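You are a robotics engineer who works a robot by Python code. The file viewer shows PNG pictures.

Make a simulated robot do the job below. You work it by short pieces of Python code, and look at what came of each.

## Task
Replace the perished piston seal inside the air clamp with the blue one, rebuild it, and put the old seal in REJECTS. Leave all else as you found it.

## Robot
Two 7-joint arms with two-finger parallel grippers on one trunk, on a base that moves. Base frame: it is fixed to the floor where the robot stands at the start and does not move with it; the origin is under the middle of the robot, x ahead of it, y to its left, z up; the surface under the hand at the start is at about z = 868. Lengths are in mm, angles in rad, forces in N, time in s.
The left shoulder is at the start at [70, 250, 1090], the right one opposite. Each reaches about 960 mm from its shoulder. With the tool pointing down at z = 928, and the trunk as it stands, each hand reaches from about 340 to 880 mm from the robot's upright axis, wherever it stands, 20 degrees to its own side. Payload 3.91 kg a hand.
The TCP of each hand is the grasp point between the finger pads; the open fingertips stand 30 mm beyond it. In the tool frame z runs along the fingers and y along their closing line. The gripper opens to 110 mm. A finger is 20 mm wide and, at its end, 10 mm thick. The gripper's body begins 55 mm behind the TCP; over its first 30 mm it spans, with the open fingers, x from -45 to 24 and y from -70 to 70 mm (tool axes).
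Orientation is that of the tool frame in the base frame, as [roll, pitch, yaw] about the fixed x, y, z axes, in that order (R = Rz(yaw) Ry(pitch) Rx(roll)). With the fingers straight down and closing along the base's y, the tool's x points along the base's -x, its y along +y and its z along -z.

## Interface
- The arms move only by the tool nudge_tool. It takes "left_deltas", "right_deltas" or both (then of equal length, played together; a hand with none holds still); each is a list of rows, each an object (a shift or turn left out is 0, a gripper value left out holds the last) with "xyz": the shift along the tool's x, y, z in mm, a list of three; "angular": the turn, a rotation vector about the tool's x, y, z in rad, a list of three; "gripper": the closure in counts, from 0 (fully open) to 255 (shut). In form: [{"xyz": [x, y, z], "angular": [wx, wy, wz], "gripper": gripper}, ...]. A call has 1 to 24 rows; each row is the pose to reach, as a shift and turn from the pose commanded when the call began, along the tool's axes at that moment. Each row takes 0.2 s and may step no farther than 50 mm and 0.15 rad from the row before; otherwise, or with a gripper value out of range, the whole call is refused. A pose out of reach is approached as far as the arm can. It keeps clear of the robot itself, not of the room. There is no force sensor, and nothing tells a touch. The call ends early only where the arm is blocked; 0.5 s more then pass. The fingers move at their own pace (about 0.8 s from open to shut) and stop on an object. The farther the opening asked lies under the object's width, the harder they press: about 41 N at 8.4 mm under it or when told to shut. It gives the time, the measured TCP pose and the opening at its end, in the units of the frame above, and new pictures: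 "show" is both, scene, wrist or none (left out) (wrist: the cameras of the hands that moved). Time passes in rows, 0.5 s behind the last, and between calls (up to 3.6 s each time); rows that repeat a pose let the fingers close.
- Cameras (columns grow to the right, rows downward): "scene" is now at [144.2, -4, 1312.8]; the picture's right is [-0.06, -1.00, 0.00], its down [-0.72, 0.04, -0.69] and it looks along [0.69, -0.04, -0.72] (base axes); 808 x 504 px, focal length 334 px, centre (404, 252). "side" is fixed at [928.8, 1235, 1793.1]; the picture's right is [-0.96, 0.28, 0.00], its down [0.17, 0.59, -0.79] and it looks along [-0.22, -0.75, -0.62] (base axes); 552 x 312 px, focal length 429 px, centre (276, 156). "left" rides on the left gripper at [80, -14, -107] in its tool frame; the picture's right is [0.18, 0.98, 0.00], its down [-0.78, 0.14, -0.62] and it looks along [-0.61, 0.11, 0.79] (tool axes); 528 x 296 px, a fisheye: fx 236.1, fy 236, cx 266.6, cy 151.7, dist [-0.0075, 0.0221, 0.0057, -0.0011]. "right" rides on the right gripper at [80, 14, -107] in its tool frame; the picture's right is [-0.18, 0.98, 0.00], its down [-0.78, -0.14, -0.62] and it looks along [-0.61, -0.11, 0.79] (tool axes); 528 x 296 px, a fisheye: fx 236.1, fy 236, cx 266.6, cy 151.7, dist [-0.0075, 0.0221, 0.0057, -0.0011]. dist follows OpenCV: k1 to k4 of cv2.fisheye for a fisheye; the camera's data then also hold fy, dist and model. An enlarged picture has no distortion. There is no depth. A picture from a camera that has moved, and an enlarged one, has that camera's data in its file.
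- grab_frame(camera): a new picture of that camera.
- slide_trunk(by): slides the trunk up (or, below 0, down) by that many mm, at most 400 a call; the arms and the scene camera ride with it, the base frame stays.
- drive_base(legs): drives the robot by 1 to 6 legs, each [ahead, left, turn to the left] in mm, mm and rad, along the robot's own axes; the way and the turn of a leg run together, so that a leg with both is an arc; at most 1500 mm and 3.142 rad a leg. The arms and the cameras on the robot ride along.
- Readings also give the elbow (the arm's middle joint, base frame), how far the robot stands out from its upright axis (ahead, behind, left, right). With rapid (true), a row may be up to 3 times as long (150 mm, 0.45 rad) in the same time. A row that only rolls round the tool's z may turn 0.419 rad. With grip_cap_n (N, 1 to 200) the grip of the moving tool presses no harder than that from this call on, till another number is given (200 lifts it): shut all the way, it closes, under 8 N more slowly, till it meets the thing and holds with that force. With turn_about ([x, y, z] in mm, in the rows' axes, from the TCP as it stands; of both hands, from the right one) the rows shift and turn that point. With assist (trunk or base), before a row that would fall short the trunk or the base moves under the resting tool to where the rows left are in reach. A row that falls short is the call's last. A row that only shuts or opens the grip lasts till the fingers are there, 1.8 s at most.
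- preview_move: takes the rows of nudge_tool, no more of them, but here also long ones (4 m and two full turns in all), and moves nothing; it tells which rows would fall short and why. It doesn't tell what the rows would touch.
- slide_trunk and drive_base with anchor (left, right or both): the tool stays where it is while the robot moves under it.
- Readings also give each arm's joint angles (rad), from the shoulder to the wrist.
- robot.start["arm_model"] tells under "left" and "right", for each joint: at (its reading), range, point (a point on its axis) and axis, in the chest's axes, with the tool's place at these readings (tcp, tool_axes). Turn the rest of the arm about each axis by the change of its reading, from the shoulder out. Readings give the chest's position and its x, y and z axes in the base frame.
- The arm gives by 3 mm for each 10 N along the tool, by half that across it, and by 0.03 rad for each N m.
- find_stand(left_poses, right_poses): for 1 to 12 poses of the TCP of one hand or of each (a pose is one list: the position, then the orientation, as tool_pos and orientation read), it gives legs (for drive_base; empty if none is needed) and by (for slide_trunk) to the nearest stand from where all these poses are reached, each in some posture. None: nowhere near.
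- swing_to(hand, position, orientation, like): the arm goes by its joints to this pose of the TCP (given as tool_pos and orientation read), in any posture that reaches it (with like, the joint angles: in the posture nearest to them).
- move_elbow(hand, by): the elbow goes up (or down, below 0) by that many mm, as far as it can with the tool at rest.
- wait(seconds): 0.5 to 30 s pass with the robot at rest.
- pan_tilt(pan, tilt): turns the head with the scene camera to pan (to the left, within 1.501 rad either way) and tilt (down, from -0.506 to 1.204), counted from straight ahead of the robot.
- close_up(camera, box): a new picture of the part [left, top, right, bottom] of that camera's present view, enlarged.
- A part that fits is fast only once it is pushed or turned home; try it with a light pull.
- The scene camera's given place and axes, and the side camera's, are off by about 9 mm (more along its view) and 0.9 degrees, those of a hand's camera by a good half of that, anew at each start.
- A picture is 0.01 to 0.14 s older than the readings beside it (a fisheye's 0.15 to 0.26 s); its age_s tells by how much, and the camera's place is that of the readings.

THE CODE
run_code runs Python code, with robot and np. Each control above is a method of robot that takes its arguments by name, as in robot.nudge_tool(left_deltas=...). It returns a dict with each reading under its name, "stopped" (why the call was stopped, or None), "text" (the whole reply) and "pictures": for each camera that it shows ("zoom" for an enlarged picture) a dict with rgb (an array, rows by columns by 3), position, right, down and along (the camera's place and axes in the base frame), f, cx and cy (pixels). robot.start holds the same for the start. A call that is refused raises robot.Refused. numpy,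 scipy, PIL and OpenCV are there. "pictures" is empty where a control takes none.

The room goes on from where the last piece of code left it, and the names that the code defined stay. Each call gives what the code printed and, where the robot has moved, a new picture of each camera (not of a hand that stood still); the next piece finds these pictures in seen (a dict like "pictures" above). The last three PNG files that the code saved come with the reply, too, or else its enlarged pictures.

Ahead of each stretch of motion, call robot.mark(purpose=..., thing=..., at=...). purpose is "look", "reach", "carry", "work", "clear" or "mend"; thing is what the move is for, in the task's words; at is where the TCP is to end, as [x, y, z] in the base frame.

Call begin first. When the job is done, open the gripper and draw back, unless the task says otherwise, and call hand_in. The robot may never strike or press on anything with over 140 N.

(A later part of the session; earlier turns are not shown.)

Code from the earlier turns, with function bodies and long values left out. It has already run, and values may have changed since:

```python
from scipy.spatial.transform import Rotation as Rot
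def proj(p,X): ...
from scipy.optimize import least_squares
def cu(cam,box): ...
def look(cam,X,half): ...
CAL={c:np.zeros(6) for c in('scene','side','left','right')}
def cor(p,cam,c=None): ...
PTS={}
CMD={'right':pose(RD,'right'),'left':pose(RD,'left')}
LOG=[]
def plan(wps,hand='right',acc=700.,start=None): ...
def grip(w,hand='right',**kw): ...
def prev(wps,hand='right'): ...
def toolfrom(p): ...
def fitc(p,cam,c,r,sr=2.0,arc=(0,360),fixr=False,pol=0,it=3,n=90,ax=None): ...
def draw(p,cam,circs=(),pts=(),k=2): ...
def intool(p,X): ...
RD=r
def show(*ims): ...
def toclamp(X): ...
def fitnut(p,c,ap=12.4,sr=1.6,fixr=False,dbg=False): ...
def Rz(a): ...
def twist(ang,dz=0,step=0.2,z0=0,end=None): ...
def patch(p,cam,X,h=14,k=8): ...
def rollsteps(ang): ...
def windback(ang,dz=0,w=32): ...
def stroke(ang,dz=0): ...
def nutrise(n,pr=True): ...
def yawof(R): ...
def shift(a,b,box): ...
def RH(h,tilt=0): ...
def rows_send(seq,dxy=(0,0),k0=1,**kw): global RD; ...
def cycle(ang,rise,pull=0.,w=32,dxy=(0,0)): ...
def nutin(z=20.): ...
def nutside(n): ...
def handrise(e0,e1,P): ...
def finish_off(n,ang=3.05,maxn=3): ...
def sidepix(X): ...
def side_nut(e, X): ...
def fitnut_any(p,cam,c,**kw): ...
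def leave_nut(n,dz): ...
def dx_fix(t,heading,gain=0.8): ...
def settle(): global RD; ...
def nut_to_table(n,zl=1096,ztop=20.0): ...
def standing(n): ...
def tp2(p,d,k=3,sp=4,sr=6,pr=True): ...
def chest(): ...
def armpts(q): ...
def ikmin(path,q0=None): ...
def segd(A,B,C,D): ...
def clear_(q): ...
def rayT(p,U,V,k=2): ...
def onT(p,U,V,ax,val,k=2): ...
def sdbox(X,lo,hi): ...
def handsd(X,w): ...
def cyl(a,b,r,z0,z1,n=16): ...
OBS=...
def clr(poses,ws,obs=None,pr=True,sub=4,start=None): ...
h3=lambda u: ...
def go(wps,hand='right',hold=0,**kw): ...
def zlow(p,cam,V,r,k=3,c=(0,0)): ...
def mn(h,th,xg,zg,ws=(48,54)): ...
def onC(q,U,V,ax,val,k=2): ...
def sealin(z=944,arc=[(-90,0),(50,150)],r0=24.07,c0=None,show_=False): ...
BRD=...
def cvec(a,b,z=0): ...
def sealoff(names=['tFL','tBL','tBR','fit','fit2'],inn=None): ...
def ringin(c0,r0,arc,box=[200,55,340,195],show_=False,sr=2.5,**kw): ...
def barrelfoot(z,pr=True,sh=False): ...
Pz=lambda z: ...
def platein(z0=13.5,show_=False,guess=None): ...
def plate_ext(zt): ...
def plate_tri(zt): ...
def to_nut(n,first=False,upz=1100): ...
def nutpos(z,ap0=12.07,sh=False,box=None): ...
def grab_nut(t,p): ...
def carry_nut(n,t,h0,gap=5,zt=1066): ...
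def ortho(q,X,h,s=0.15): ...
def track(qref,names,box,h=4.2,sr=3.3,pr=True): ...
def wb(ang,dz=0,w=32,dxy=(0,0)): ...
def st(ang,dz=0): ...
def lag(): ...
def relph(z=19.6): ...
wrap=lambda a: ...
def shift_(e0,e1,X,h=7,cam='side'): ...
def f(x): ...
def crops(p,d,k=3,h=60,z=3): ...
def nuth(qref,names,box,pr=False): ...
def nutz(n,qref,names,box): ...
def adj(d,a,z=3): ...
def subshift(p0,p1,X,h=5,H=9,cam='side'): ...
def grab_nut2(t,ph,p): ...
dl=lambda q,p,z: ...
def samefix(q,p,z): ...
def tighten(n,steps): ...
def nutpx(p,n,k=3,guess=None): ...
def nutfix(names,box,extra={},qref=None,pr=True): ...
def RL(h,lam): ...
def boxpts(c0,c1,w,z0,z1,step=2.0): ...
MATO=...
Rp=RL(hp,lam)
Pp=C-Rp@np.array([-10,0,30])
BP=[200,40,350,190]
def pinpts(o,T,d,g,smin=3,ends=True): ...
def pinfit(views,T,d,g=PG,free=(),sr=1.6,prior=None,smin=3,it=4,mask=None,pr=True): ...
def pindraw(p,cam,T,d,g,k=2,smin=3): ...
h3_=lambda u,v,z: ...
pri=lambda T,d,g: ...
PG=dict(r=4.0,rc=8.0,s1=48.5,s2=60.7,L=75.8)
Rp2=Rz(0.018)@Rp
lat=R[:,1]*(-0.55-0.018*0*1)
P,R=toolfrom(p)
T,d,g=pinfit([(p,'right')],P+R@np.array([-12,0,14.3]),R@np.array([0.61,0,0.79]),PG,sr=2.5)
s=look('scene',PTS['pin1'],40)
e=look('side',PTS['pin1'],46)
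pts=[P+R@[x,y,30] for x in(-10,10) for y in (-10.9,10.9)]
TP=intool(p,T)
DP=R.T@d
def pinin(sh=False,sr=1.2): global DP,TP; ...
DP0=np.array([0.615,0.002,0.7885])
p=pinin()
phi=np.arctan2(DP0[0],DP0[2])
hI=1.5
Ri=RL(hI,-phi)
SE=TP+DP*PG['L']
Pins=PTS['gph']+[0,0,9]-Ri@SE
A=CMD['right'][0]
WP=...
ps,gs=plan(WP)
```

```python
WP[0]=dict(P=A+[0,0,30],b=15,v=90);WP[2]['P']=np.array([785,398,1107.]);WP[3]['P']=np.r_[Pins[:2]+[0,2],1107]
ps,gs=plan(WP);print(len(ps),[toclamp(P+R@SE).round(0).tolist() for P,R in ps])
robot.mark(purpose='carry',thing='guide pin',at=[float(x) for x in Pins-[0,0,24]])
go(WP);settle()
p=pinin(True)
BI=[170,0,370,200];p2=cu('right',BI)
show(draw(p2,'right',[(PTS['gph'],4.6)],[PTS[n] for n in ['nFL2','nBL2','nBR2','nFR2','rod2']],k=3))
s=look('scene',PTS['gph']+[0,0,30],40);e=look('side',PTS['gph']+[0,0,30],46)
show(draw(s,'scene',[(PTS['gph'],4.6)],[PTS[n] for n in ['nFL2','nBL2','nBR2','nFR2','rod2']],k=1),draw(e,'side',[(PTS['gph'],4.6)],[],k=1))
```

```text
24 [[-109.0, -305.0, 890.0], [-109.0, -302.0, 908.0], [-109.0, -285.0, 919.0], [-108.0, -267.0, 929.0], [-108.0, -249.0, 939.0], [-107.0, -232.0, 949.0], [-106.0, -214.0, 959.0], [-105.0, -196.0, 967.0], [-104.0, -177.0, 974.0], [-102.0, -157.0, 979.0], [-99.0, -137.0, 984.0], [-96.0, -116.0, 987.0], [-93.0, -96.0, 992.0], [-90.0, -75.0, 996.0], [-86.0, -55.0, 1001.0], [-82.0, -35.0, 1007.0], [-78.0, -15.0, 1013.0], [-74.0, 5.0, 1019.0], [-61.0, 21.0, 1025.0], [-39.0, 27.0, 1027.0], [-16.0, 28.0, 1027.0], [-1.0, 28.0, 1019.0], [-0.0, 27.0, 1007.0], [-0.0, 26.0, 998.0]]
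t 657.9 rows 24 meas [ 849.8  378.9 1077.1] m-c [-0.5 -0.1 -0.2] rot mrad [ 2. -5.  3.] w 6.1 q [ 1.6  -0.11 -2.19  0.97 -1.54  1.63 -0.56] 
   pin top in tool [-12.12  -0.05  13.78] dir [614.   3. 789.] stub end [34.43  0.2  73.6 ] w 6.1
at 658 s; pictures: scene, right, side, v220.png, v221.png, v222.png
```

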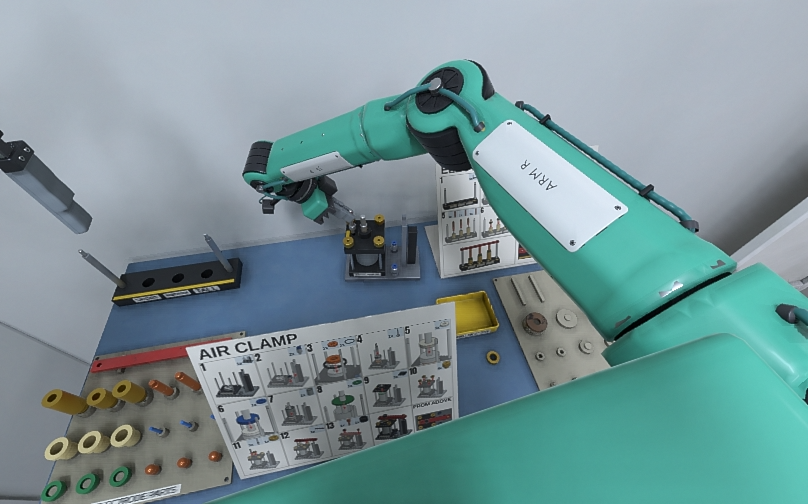

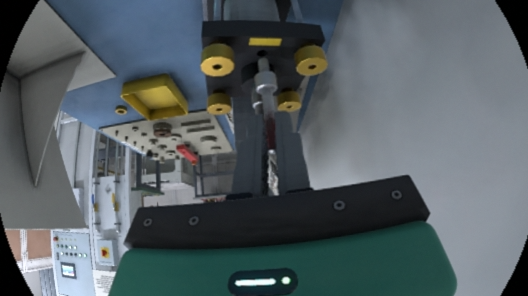

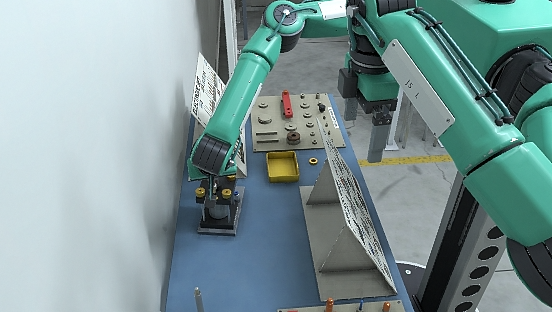

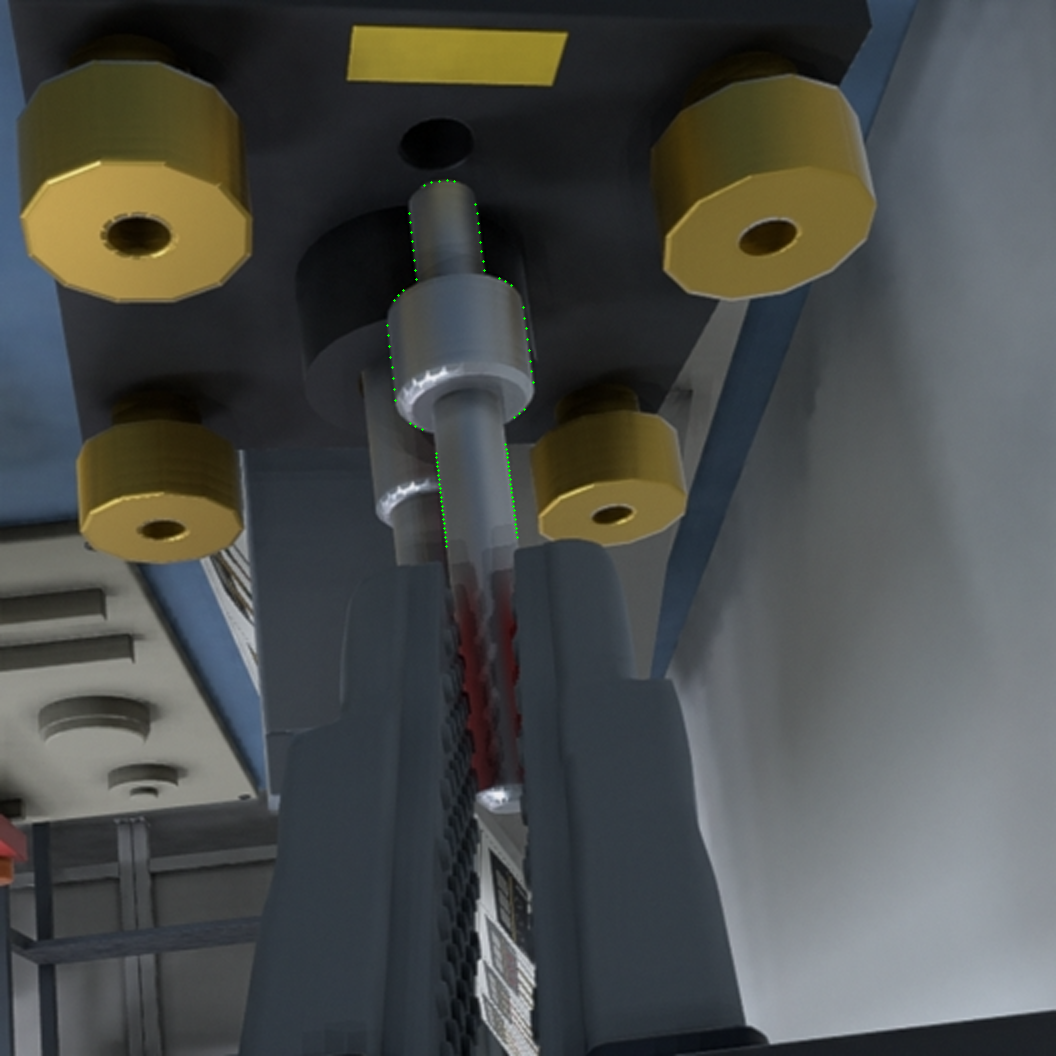

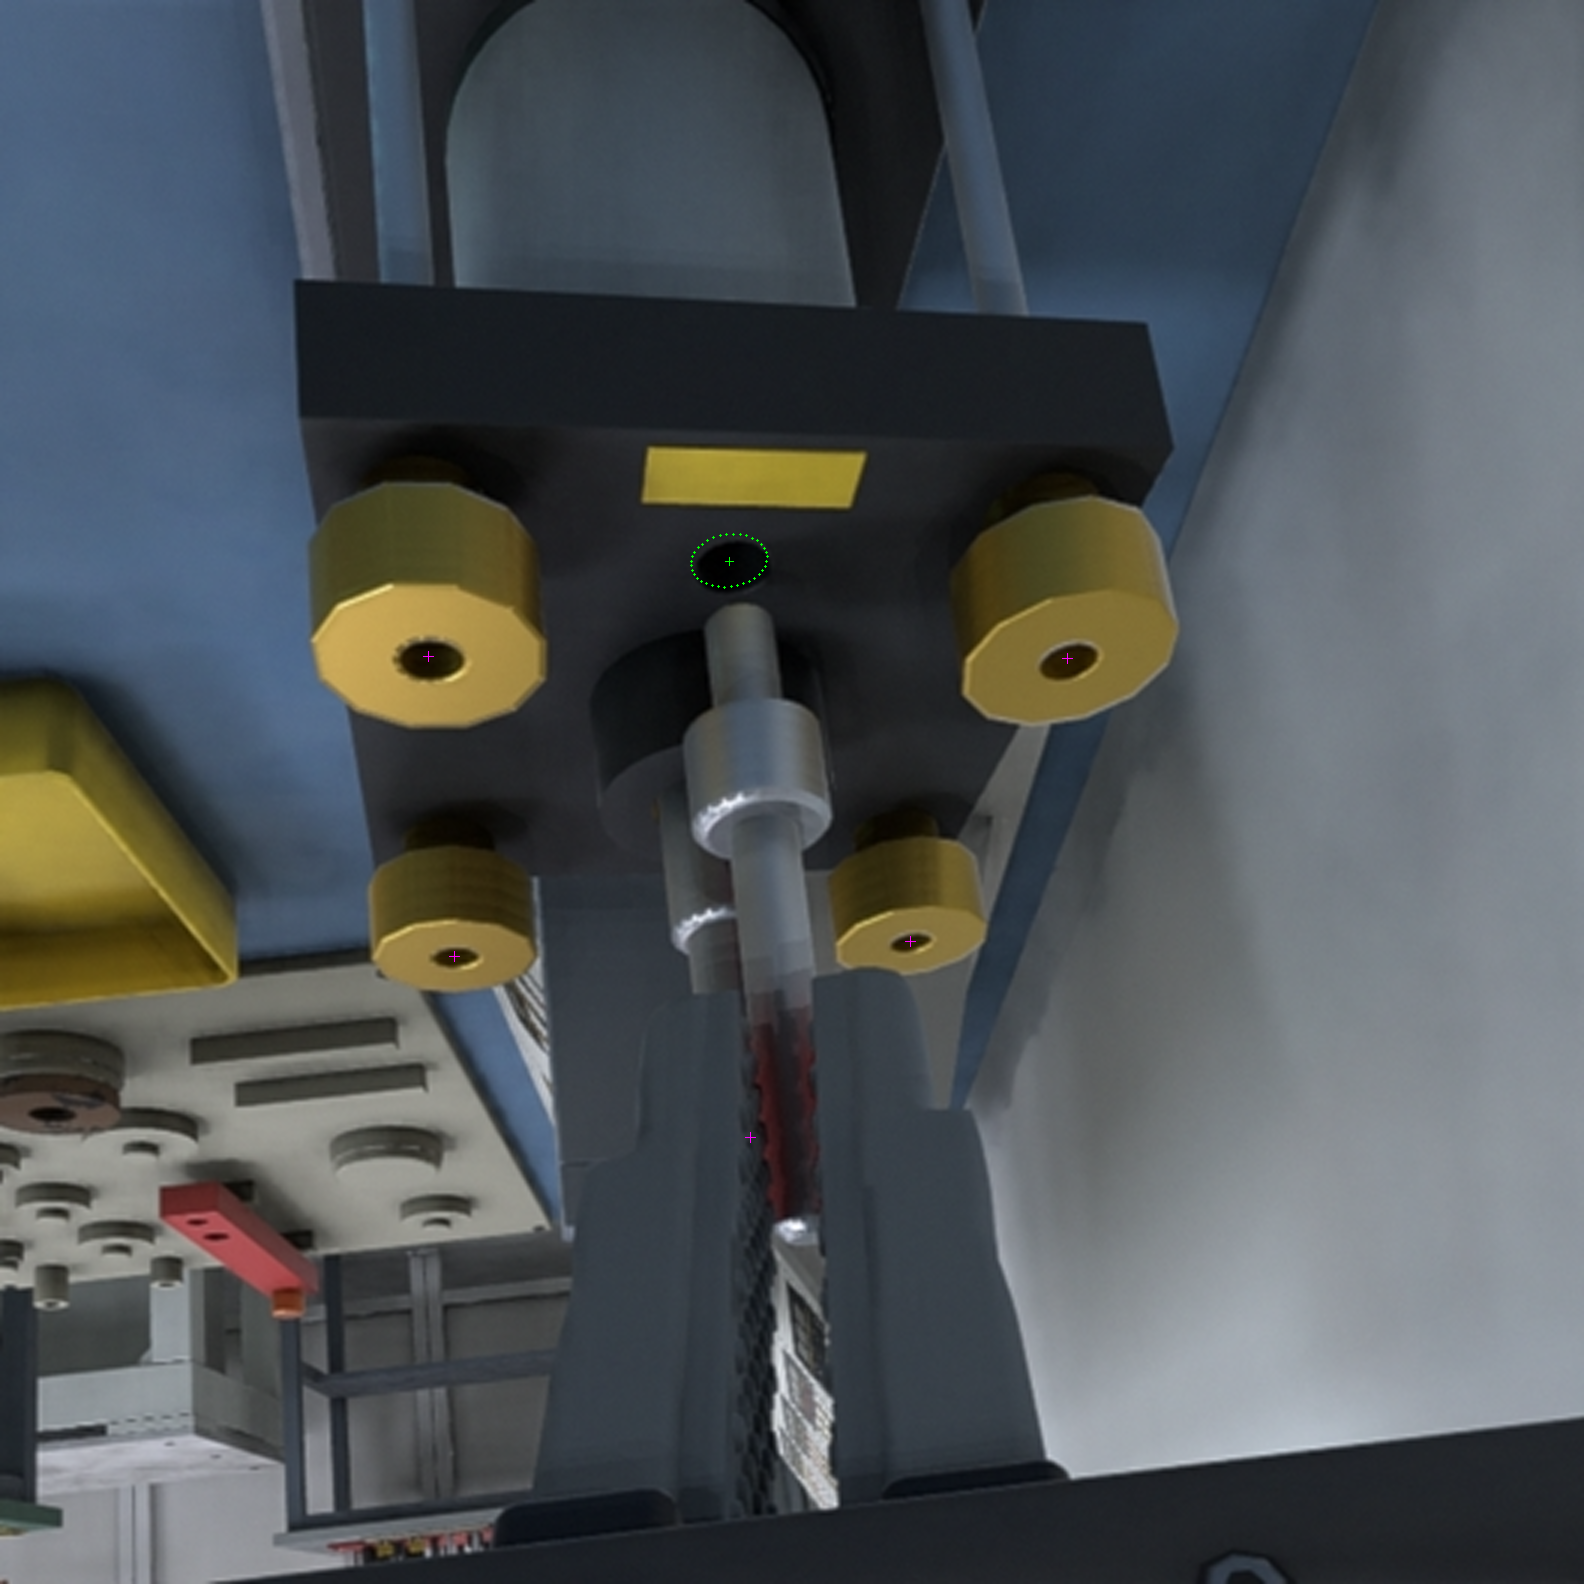

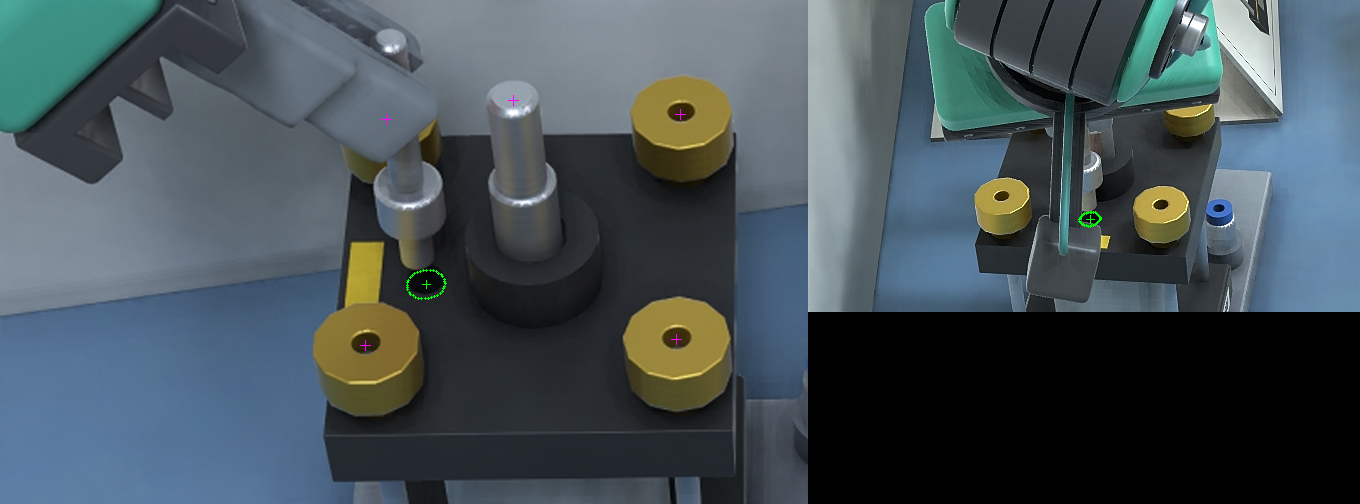

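```python
def camfix(p,cam,names,rad=3.55,sr=1.6,pr=True):
    q=p
    for it in range(2):
        Q=cor(q,cam);X=[];uv=[]
        for n in names:
            c,r_,qq=fitc(q,cam,PTS[n],4.6 if n=='gph' else rad,sr=sr if it==0 else 0.8,pol=1)
            if pr and it==1: print('   ',n,(c-PTS[n]).round(2),round(r_,2),round(qq,2))
            if qq>0.4: X.append(PTS[n]);uv.append(proj(Q,c)[0])
        X=np.array(X);uv=np.array(uv)
        def f(x): return np.r_[((proj(cor(p,cam,CAL[cam]+x),X)-uv)/0.3).ravel(),x[:3]/4,x[3:]/6]
        s_=least_squares(f,np.zeros(6));q=cor(cor(p,cam,CAL[cam]+s_.x),cam,-CAL[cam])
    if pr: print('   rms px',(0.3*np.sqrt((s_.fun[:-6]**2).mean())).round(2),s_.x.round(2))
    return q
sq=camfix(s,'scene',['nFL2','nFR2','nBR2'])
q,P,R,pp=nutfix(['nFL2','nBL2','nBR2','nFR2'],BI)
c,r_,qq=fitc(q,'right',PTS['gph'],4.6,sr=1.2,pol=1);print('gph hand',c.round(2),r_,qq)
c,r_,qq=fitc(sq,'scene',PTS['gph'],4.6,sr=1.2,pol=1);print('gph scene',c.round(2),r_,qq)
T1=P+R@TP;d1=R@DP;print('hand only: stub end',(T1+d1*PG['L']-PTS['gph']).round(2),'dir',(d1*1000).round(0))
qz=samefix(q,pp,p)
T,d,g=pinfit([(qz,'right'),(sq,'scene')],T1,d1,PG,sr=1.3,smin=31)
print('both: stub end',(T+d*PG['L']-PTS['gph']).round(2),'dir',(d*1000).round(0),'top',T.round(2))
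show(pindraw(sq,'scene',T,d,g,k=2,smin=3))
```

```text
    nFL2 [0.01 0.03 0.  ] 3.23 0.93
    nFR2 [-0.01  0.07  0.  ] 3.25 0.97
    nBR2 [0.04 0.03 0.  ] 3.22 0.96
   rms px 0.06 [ 0.51 -1.94 -0.19 -2.96 -0.59 -1.43]
true [ 850.24  380.2  1077.49] [  -6.02   44.69 1077.49] true-cmd [-0.11  1.22  0.17] rot [ 1.2 -3.7  3.3] rms 0.08
{'nFL2': [-0.0, -0.1], 'nBL2': [0.0, 0.1]}
gph hand [849.36 360.15 989.1 ] 4.425627842510467 0.8333333333333334
gph scene [849.86 360.88 989.1 ] 4.497785853075271 0.8111111111111111
hand only: stub end [0.23 1.24 9.16] dir [    7.    -0. -1000.]
   inliers 0.82 {}
both: stub end [0.17 1.03 8.81] dir [    9.    16. -1000.] top [ 848.8   360.83 1073.7 ]
at 658 s; pictures: v223.png
```

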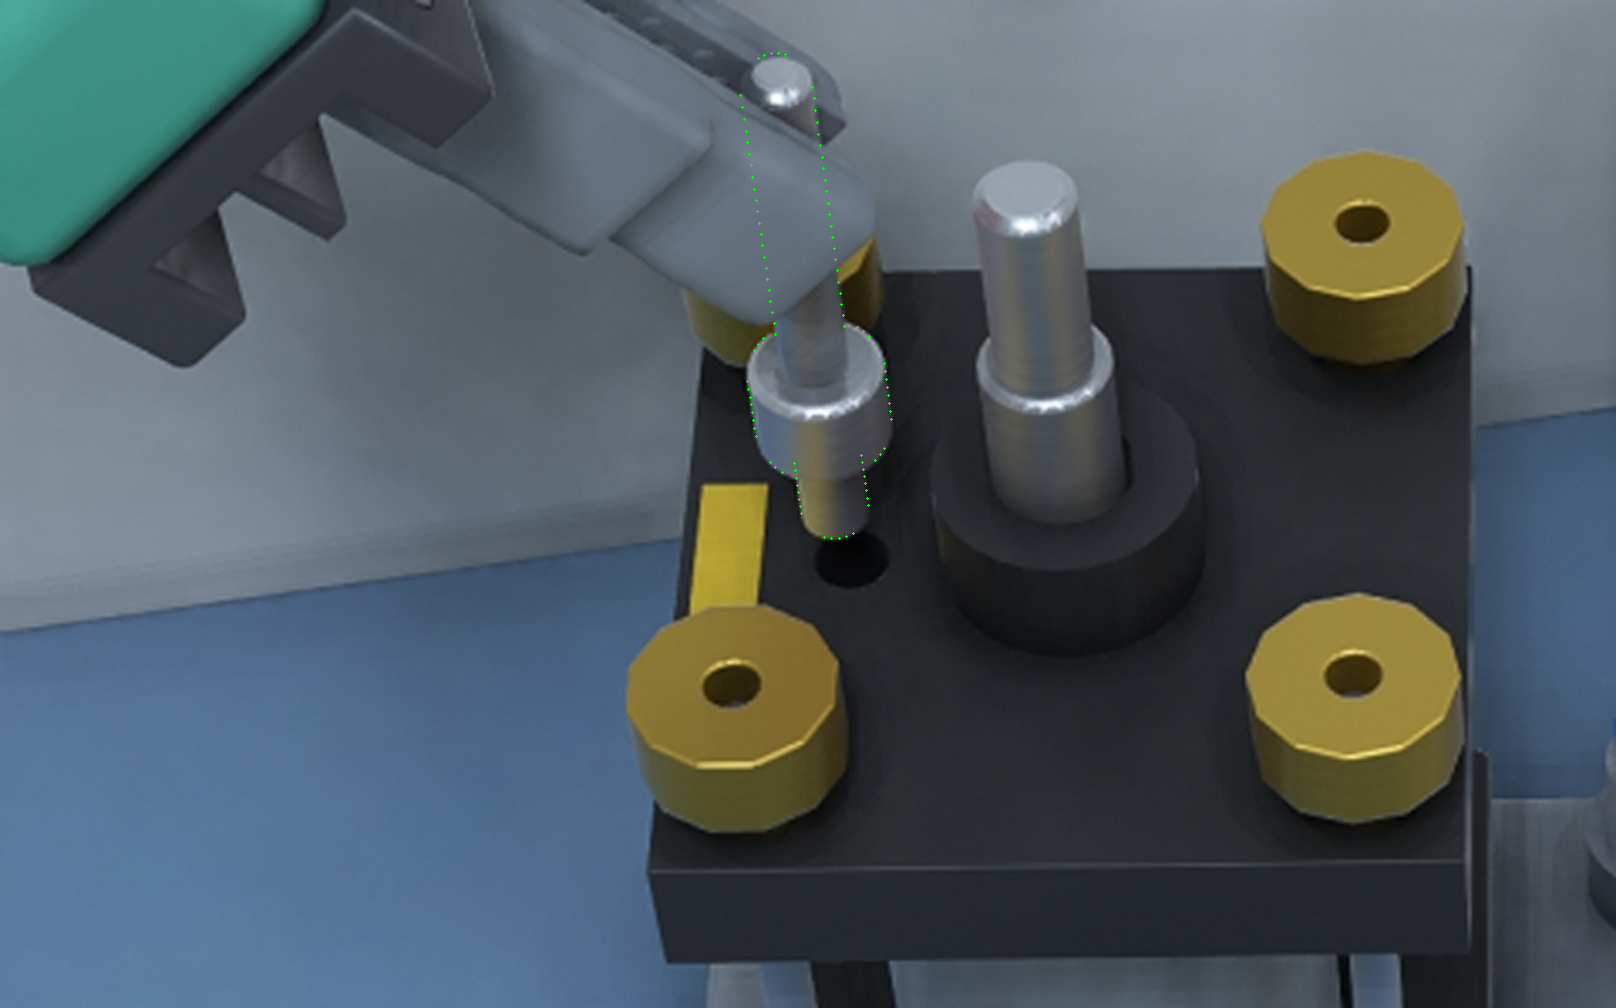

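```python
PTS['gph']=np.array([849.3,361.0,989.65])
dtrue=np.array([0.008,0.021,-1]);dtrue/=np.linalg.norm(dtrue);S_=T+d*PG['L']
rv=np.cross(dtrue,[0,0,-1.]);Rc=Rot.from_rotvec(rv).as_matrix();print(rv,Rc@dtrue)
Ptrue=P;Pn=np.array([849.3,361.0,989.65+3.0])+Rc@(Ptrue-S_)
print(Pn-Ptrue)
DP0=R.T@dtrue;DP=DP0.copy();TP=R.T@(S_-P)-DP*PG['L']
go([dict(P=CMD['right'][0]+Pn-Ptrue,R=Rc@CMD['right'][1],v=25)]);settle()
def pinmeas(sh=True):
    p=cu('right',BP);q,P,R,pp=nutfix(['nFL2','nBL2','nBR2','nFR2'],BI,pr=False)
    s=look('scene',PTS['gph']+[0,0,30],40);sq=camfix(s,'scene',['nFL2','nFR2','nBR2'],pr=False);qz=samefix(q,pp,p)
    T1=P+R@TP;d1=R@DP;print('   rigid: stub end',(T1+d1*PG['L']-PTS['gph']).round(2),'dir',(d1*1000).round(0),'true-cmd',(P-CMD['right'][0]).round(2))
    mk=lambda vi,X,uv:X[:,2]>PTS['gph'][2]+0.8
    T,d,g=pinfit([(qz,'right'),(sq,'scene')],T1,d1,PG,sr=1.2,smin=31,mask=mk,prior=lambda T,d,g:6*(d-d1),pr=False)
    print('   both: stub end',(T+d*PG['L']-PTS['gph']).round(2),'dir',(d*1000).round(0),'top',T.round(2),'top in tool',(R.T@(T-P)).round(2),'collar gap',round((T+d*PG['s2'])[2]-PTS['gph'][2],2))
    if sh:
        a=pindraw(sq,'scene',T,d,g,k=2,smin=3)[40:760,560:1140];b=pindraw(qz,'right',T,d,g,k=2,smin=31)[0:860,200:760];show(a,b)
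    return T,d,P,R
T,d,P,R=pinmeas()
```

```text
[-0.02  0.01  0.  ] [ 0.  0. -1.]
[ 0.49  0.65 -5.67]
t 659.4 rows 3 meas [ 851.   381.2 1070.8] m-c [ 0.2  1.6 -0.8] rot mrad [ 4. -1.  0.] w 6.1 q [ 1.58 -0.13 -2.2   0.94 -1.55  1.64 -0.57] 
   rigid: stub end [-0.02  0.69  3.26] dir [   -4.     3. -1000.] true-cmd [0.18 1.65 0.49]
   both: stub end [-0.01  0.65  3.25] dir [   -3.    -3. -1000.] top [ 849.51  361.86 1068.7 ] top in tool [-13.    -0.15  14.91] collar gap 18.35
at 660 s; pictures: scene, right, side, v224.png
```

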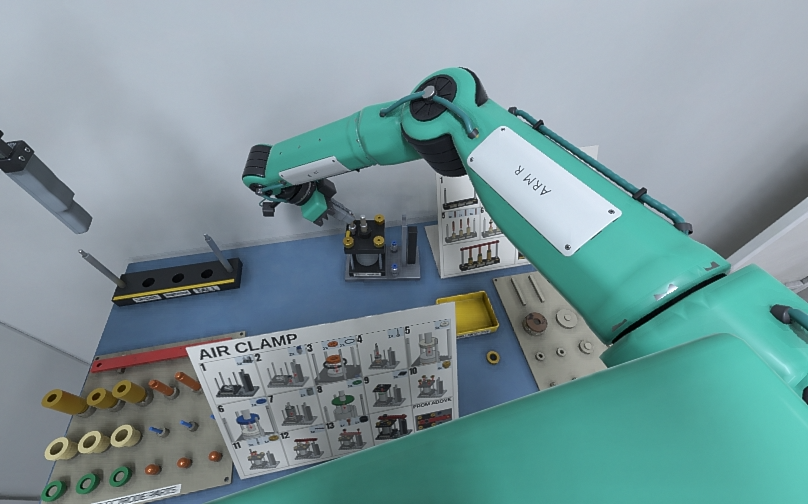

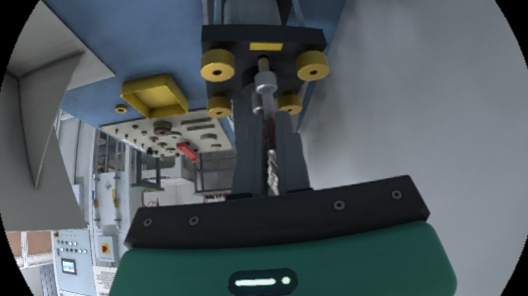

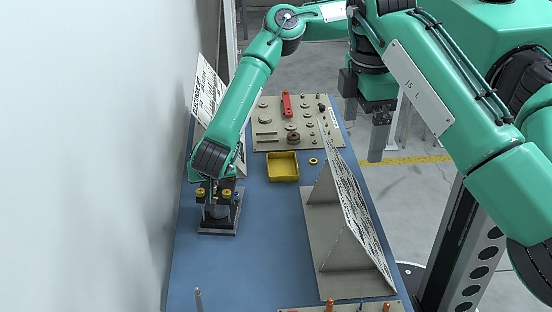

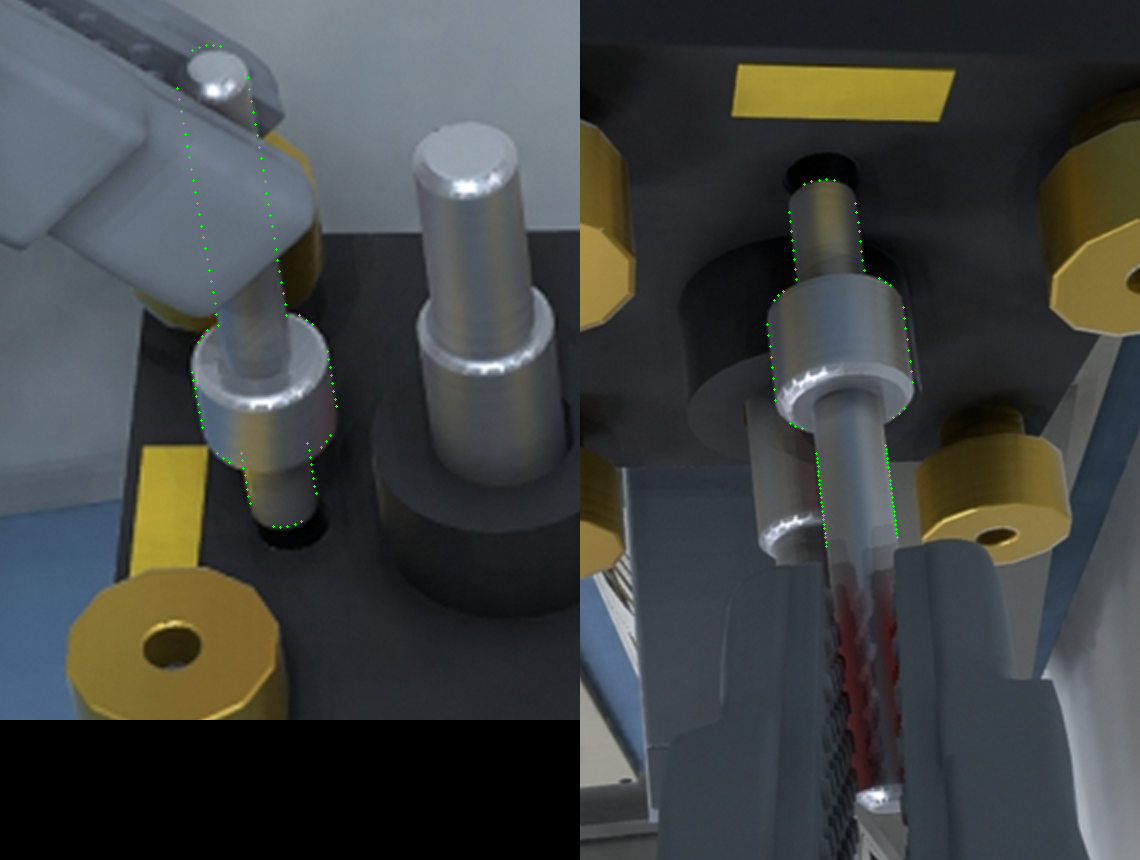

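```python
A=CMD['right'][0]
go([dict(P=A+[0,-0.6,-1.5],v=12,b=0.5),dict(P=A+[0,-0.6,-10],v=18)]);settle()
T,d,P,R=pinmeas()
```

```text
t 661.0 rows 4 meas [ 850.4  382.6 1062.3] m-c [-0.4  3.6  0.7] rot mrad [1. 1. 3.] w 6.1 q [ 1.56 -0.14 -2.21  0.91 -1.55  1.64 -0.58] 
   rigid: stub end [-0.07  0.43 -6.33] dir [   -5.    -3. -1000.] true-cmd [0.18 2.51 0.77]
   both: stub end [-0.06  0.64 -6.24] dir [   -4.    -5. -1000.] top [ 849.58  362.02 1059.21] top in tool [-13.11  -0.11  14.88] collar gap 8.86
at 662 s; pictures: scene, right, side, v225.png
```

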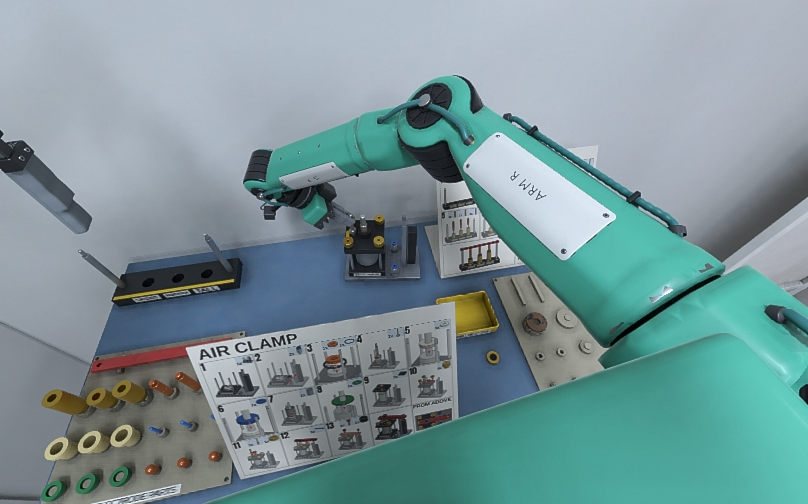

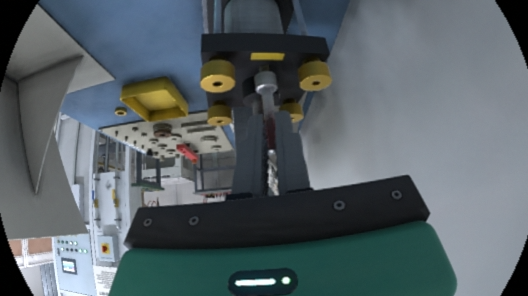

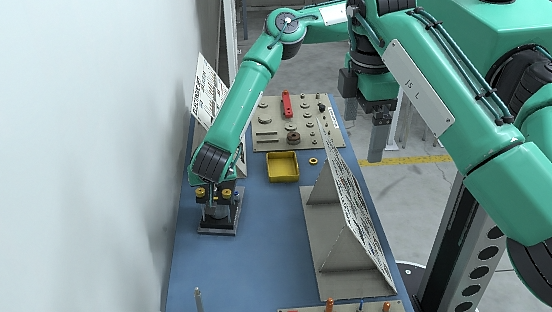

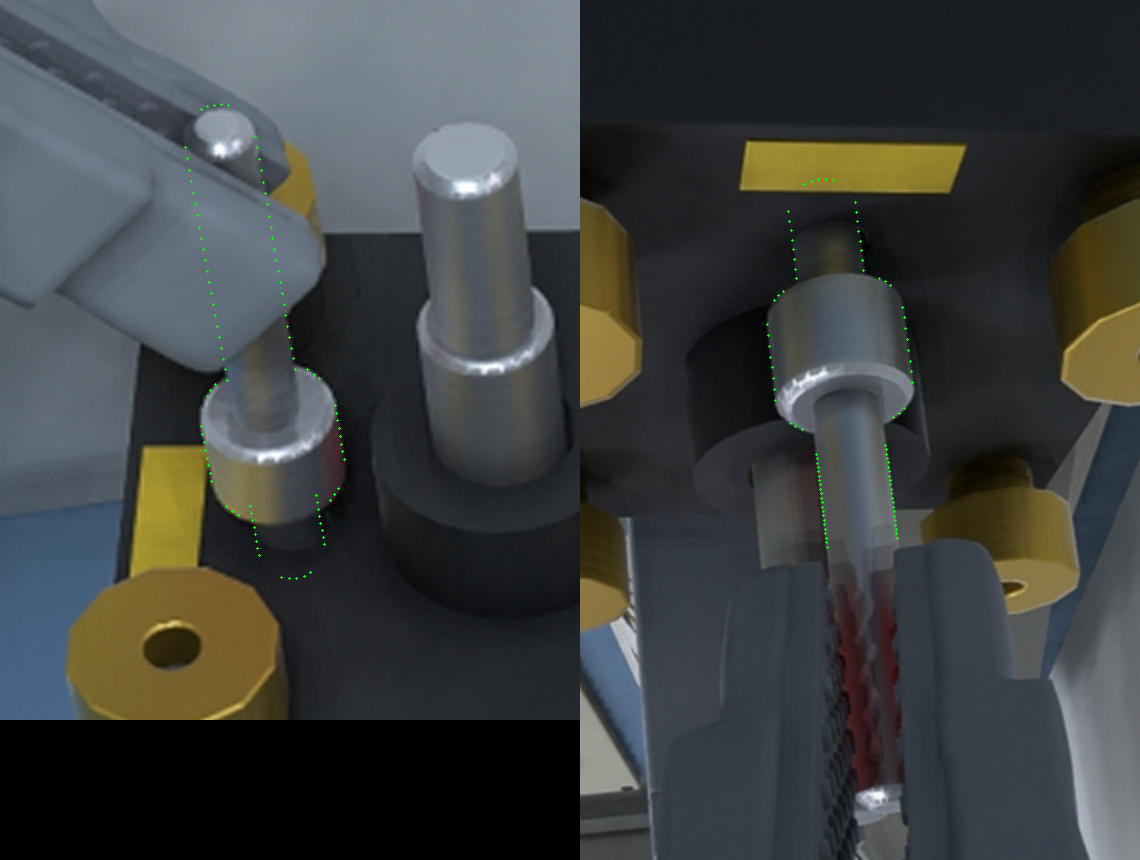

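```python
A=CMD['right'][0].copy();Aseat=A+[0,-0.5,-8.9]
robot.mark(purpose='work',thing='guide pin',at=[float(x) for x in Aseat])
go([dict(P=Aseat,v=18,b=1),dict(P=Aseat+[-0.1,-1.3,-4.5],v=12)]);settle()
T,d,P,R=pinmeas()
```

```text
t 663.0 rows 6 meas [ 849.4  380.6 1052.6] m-c [-1.3  3.4  4.4] rot mrad [1. 0. 2.] w 6.1 q [ 1.52 -0.13 -2.17  0.89 -1.61  1.65 -0.58] 
   rigid: stub end [ -0.1   -0.76 -15.83] dir [   -5.     0. -1000.] true-cmd [0.35 2.82 4.74]
   both: stub end [ -0.06   0.08 -15.41] dir [   -6.    -3. -1000.] top [ 849.7   361.34 1050.03] top in tool [-12.71  -0.07  14.13] collar gap -0.31
at 663 s; pictures: scene, right, side, v226.png
```

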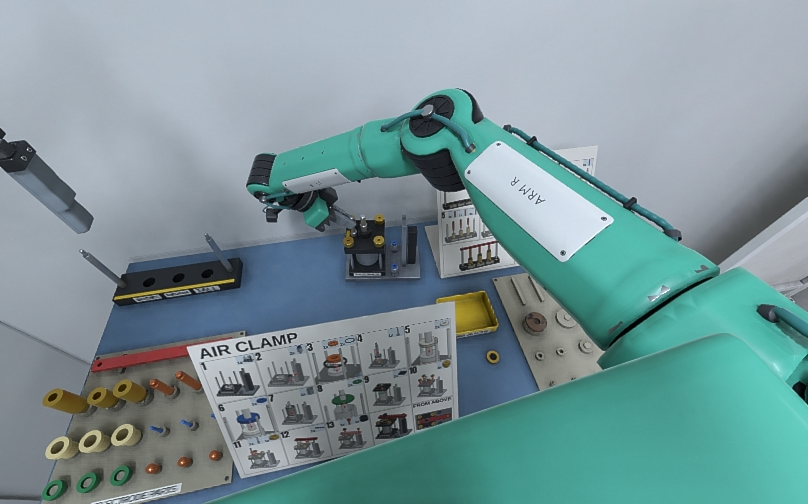

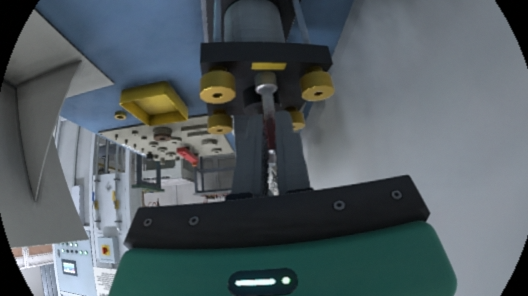

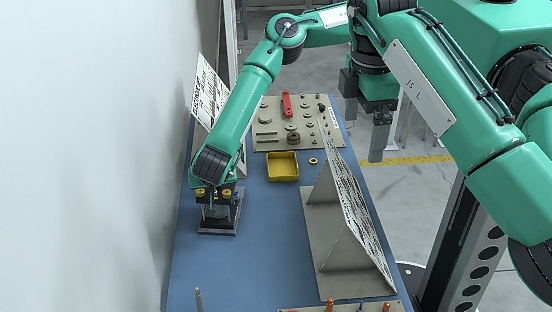

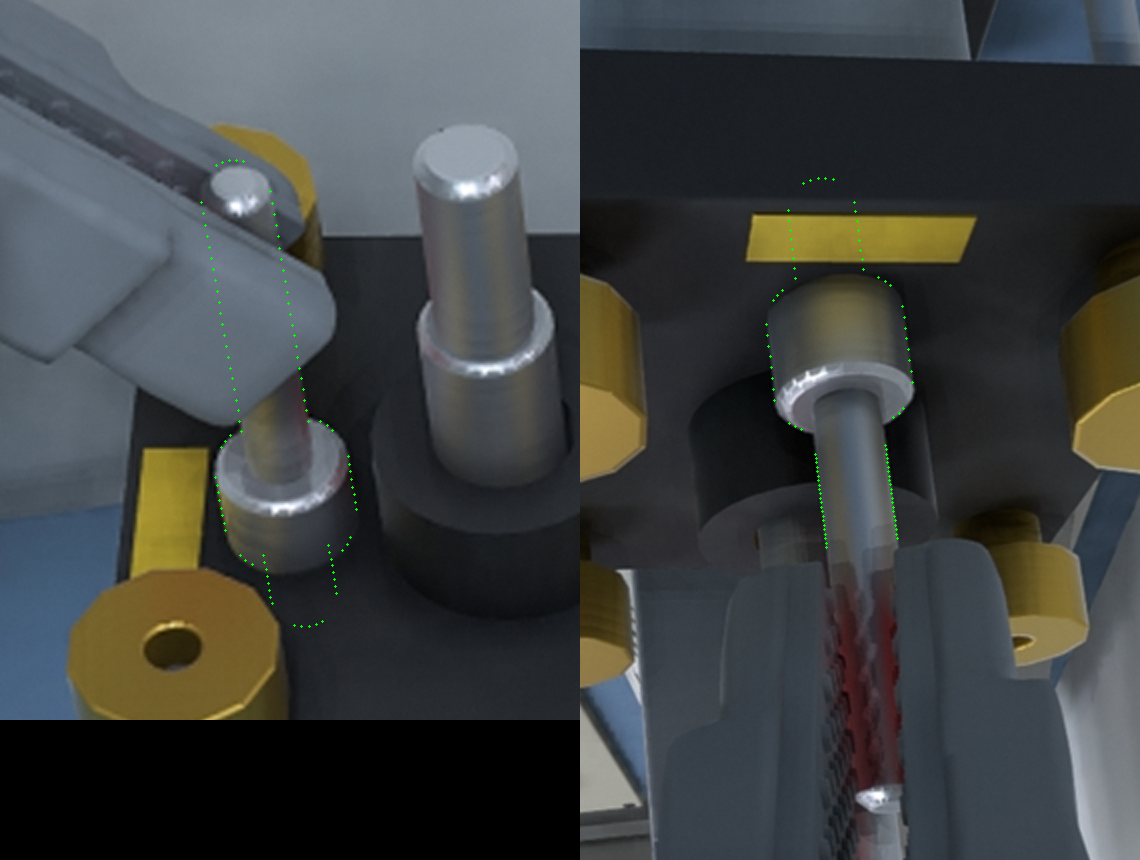

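```python
z0=T[2]
go([dict(P=Aseat+[0,0.2,1.2],v=15)]);settle()
T,d,P,R=pinmeas();print('rise',T[2]-z0)
```

```text
t 664.4 rows 4 meas [ 849.7  380.6 1053.1] m-c [-1.1  1.9 -0.8] rot mrad [1. 2. 1.] w 6.1 q [ 1.52 -0.13 -2.16  0.9  -1.61  1.65 -0.58] 
   rigid: stub end [ -0.2    0.12 -14.7 ] dir [   -5.     0. -1000.] true-cmd [0.13 2.23 0.17]
   both: stub end [ -0.23   0.39 -14.5 ] dir [   -6.    -3. -1000.] top [ 849.51  361.6  1050.95] top in tool [-13.07  -0.11  14.71] collar gap 0.6
rise 0.9121513985005549
at 665 s; pictures: scene, side, v227.png
```

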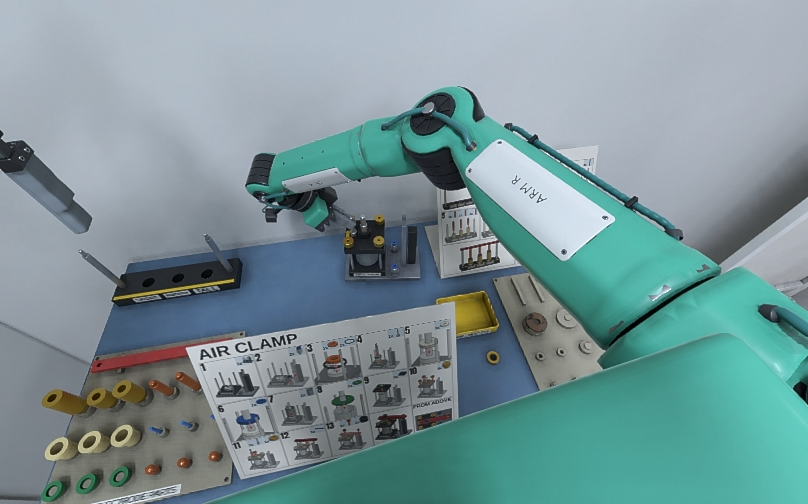

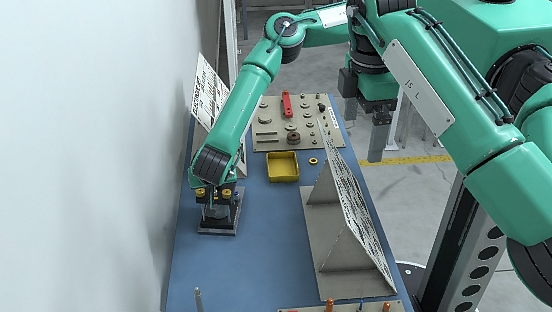

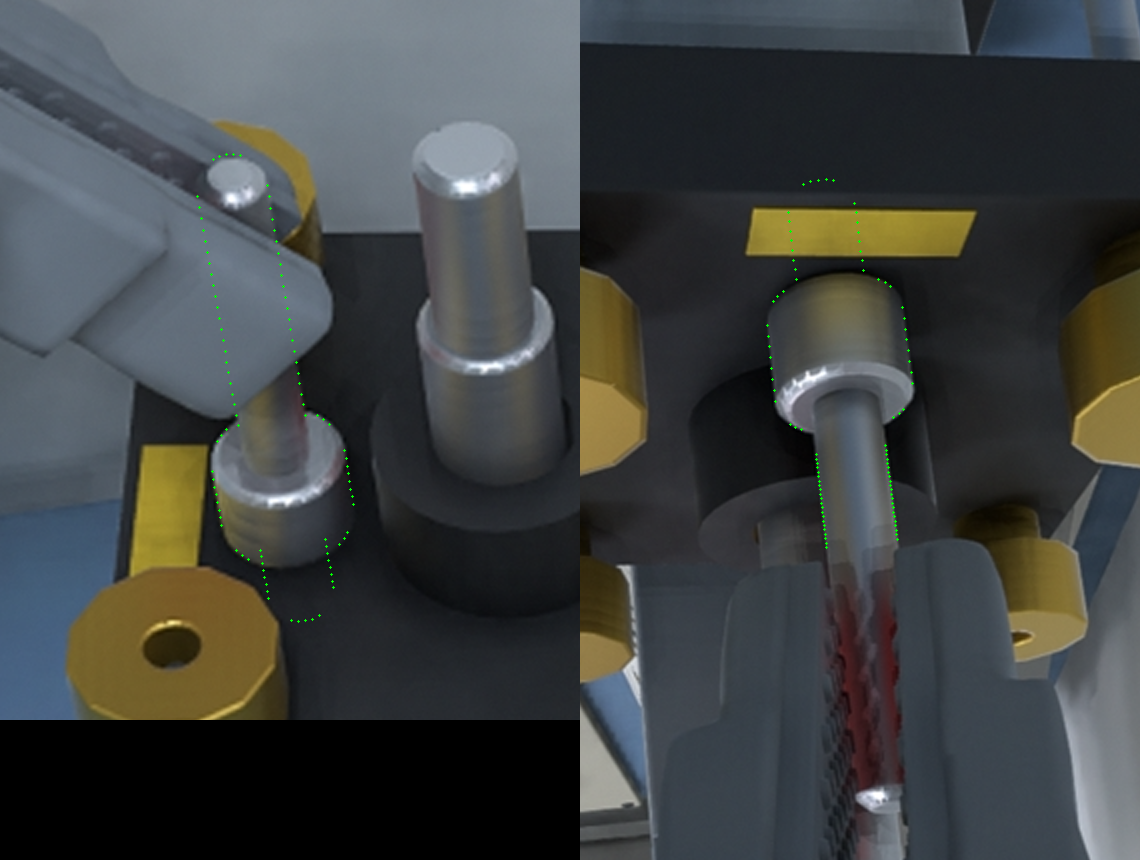

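```python
for h,c,m,w,t_ in LOG:
    if 13<t_<46 or 49<t_<58 or 123<t_<136: print(round(t_,1),c[0].round(1),(m[0]-c[0]).round(1),(Rot.from_matrix(m[1]@c[1].T).as_rotvec()*1000).round(0),w)
import os,glob
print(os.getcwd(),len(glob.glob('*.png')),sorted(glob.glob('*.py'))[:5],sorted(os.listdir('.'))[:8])
import linecache
ks=sorted([k for k in linecache.cache if k.startswith('code')],key=lambda k:int(k[4:]));print(len(ks))
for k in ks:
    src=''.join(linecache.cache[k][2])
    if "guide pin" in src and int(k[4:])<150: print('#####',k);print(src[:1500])
```

```text
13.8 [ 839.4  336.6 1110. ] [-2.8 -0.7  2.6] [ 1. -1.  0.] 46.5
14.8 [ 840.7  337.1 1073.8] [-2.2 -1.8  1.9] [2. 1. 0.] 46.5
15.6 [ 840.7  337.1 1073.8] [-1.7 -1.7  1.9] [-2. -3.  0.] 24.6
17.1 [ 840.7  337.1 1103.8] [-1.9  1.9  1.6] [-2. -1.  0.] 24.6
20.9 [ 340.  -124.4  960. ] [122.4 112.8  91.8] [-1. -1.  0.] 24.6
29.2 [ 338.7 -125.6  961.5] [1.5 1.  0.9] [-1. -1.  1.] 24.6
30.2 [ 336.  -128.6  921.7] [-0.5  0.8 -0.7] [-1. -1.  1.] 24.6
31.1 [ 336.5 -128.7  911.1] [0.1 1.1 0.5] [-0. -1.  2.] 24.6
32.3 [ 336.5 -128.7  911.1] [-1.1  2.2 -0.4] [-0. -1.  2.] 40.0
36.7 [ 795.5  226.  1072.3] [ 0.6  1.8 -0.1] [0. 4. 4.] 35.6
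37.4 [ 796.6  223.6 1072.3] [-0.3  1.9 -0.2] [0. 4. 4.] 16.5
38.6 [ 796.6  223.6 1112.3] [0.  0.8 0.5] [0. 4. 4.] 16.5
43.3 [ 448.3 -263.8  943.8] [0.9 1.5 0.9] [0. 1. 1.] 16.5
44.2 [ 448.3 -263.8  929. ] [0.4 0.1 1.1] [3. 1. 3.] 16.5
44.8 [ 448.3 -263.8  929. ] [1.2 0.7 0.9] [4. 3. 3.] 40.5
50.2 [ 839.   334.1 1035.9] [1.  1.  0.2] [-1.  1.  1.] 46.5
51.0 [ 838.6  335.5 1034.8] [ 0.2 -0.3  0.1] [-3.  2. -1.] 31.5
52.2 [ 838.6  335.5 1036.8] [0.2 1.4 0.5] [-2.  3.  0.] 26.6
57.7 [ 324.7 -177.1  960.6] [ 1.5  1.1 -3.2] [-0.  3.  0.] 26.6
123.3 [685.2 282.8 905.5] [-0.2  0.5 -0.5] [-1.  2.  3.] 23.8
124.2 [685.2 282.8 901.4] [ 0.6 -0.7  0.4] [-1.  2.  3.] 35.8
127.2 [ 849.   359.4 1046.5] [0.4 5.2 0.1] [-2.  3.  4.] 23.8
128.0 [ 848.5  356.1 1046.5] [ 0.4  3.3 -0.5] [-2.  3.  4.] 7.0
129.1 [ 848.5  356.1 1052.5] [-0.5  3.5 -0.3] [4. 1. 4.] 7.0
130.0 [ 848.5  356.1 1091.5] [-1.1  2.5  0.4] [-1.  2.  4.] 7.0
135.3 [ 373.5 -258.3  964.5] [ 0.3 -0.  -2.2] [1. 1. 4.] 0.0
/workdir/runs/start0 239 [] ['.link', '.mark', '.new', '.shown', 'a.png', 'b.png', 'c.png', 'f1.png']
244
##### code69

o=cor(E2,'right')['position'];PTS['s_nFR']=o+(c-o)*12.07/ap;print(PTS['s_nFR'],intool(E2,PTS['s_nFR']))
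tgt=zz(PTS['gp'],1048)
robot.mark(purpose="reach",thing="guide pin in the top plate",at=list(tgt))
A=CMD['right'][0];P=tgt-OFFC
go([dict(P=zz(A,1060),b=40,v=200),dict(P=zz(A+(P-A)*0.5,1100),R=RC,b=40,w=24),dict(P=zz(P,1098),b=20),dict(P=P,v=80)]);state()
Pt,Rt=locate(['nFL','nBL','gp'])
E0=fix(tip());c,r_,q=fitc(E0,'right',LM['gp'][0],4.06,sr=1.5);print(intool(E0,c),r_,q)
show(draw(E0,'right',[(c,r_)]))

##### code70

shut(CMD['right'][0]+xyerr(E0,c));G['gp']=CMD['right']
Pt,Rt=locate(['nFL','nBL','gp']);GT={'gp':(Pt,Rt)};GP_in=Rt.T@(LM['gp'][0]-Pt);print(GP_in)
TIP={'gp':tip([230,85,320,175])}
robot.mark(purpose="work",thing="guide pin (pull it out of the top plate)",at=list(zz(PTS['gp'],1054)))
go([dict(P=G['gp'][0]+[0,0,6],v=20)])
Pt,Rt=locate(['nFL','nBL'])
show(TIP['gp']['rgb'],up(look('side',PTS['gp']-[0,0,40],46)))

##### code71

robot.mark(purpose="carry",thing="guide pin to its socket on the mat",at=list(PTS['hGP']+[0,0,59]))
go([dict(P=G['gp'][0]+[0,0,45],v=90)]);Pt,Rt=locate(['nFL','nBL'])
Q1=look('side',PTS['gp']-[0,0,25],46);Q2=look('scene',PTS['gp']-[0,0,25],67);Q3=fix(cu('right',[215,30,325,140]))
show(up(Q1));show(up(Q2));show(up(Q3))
at 665 s; pictures: none, as the robot has not moved
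```

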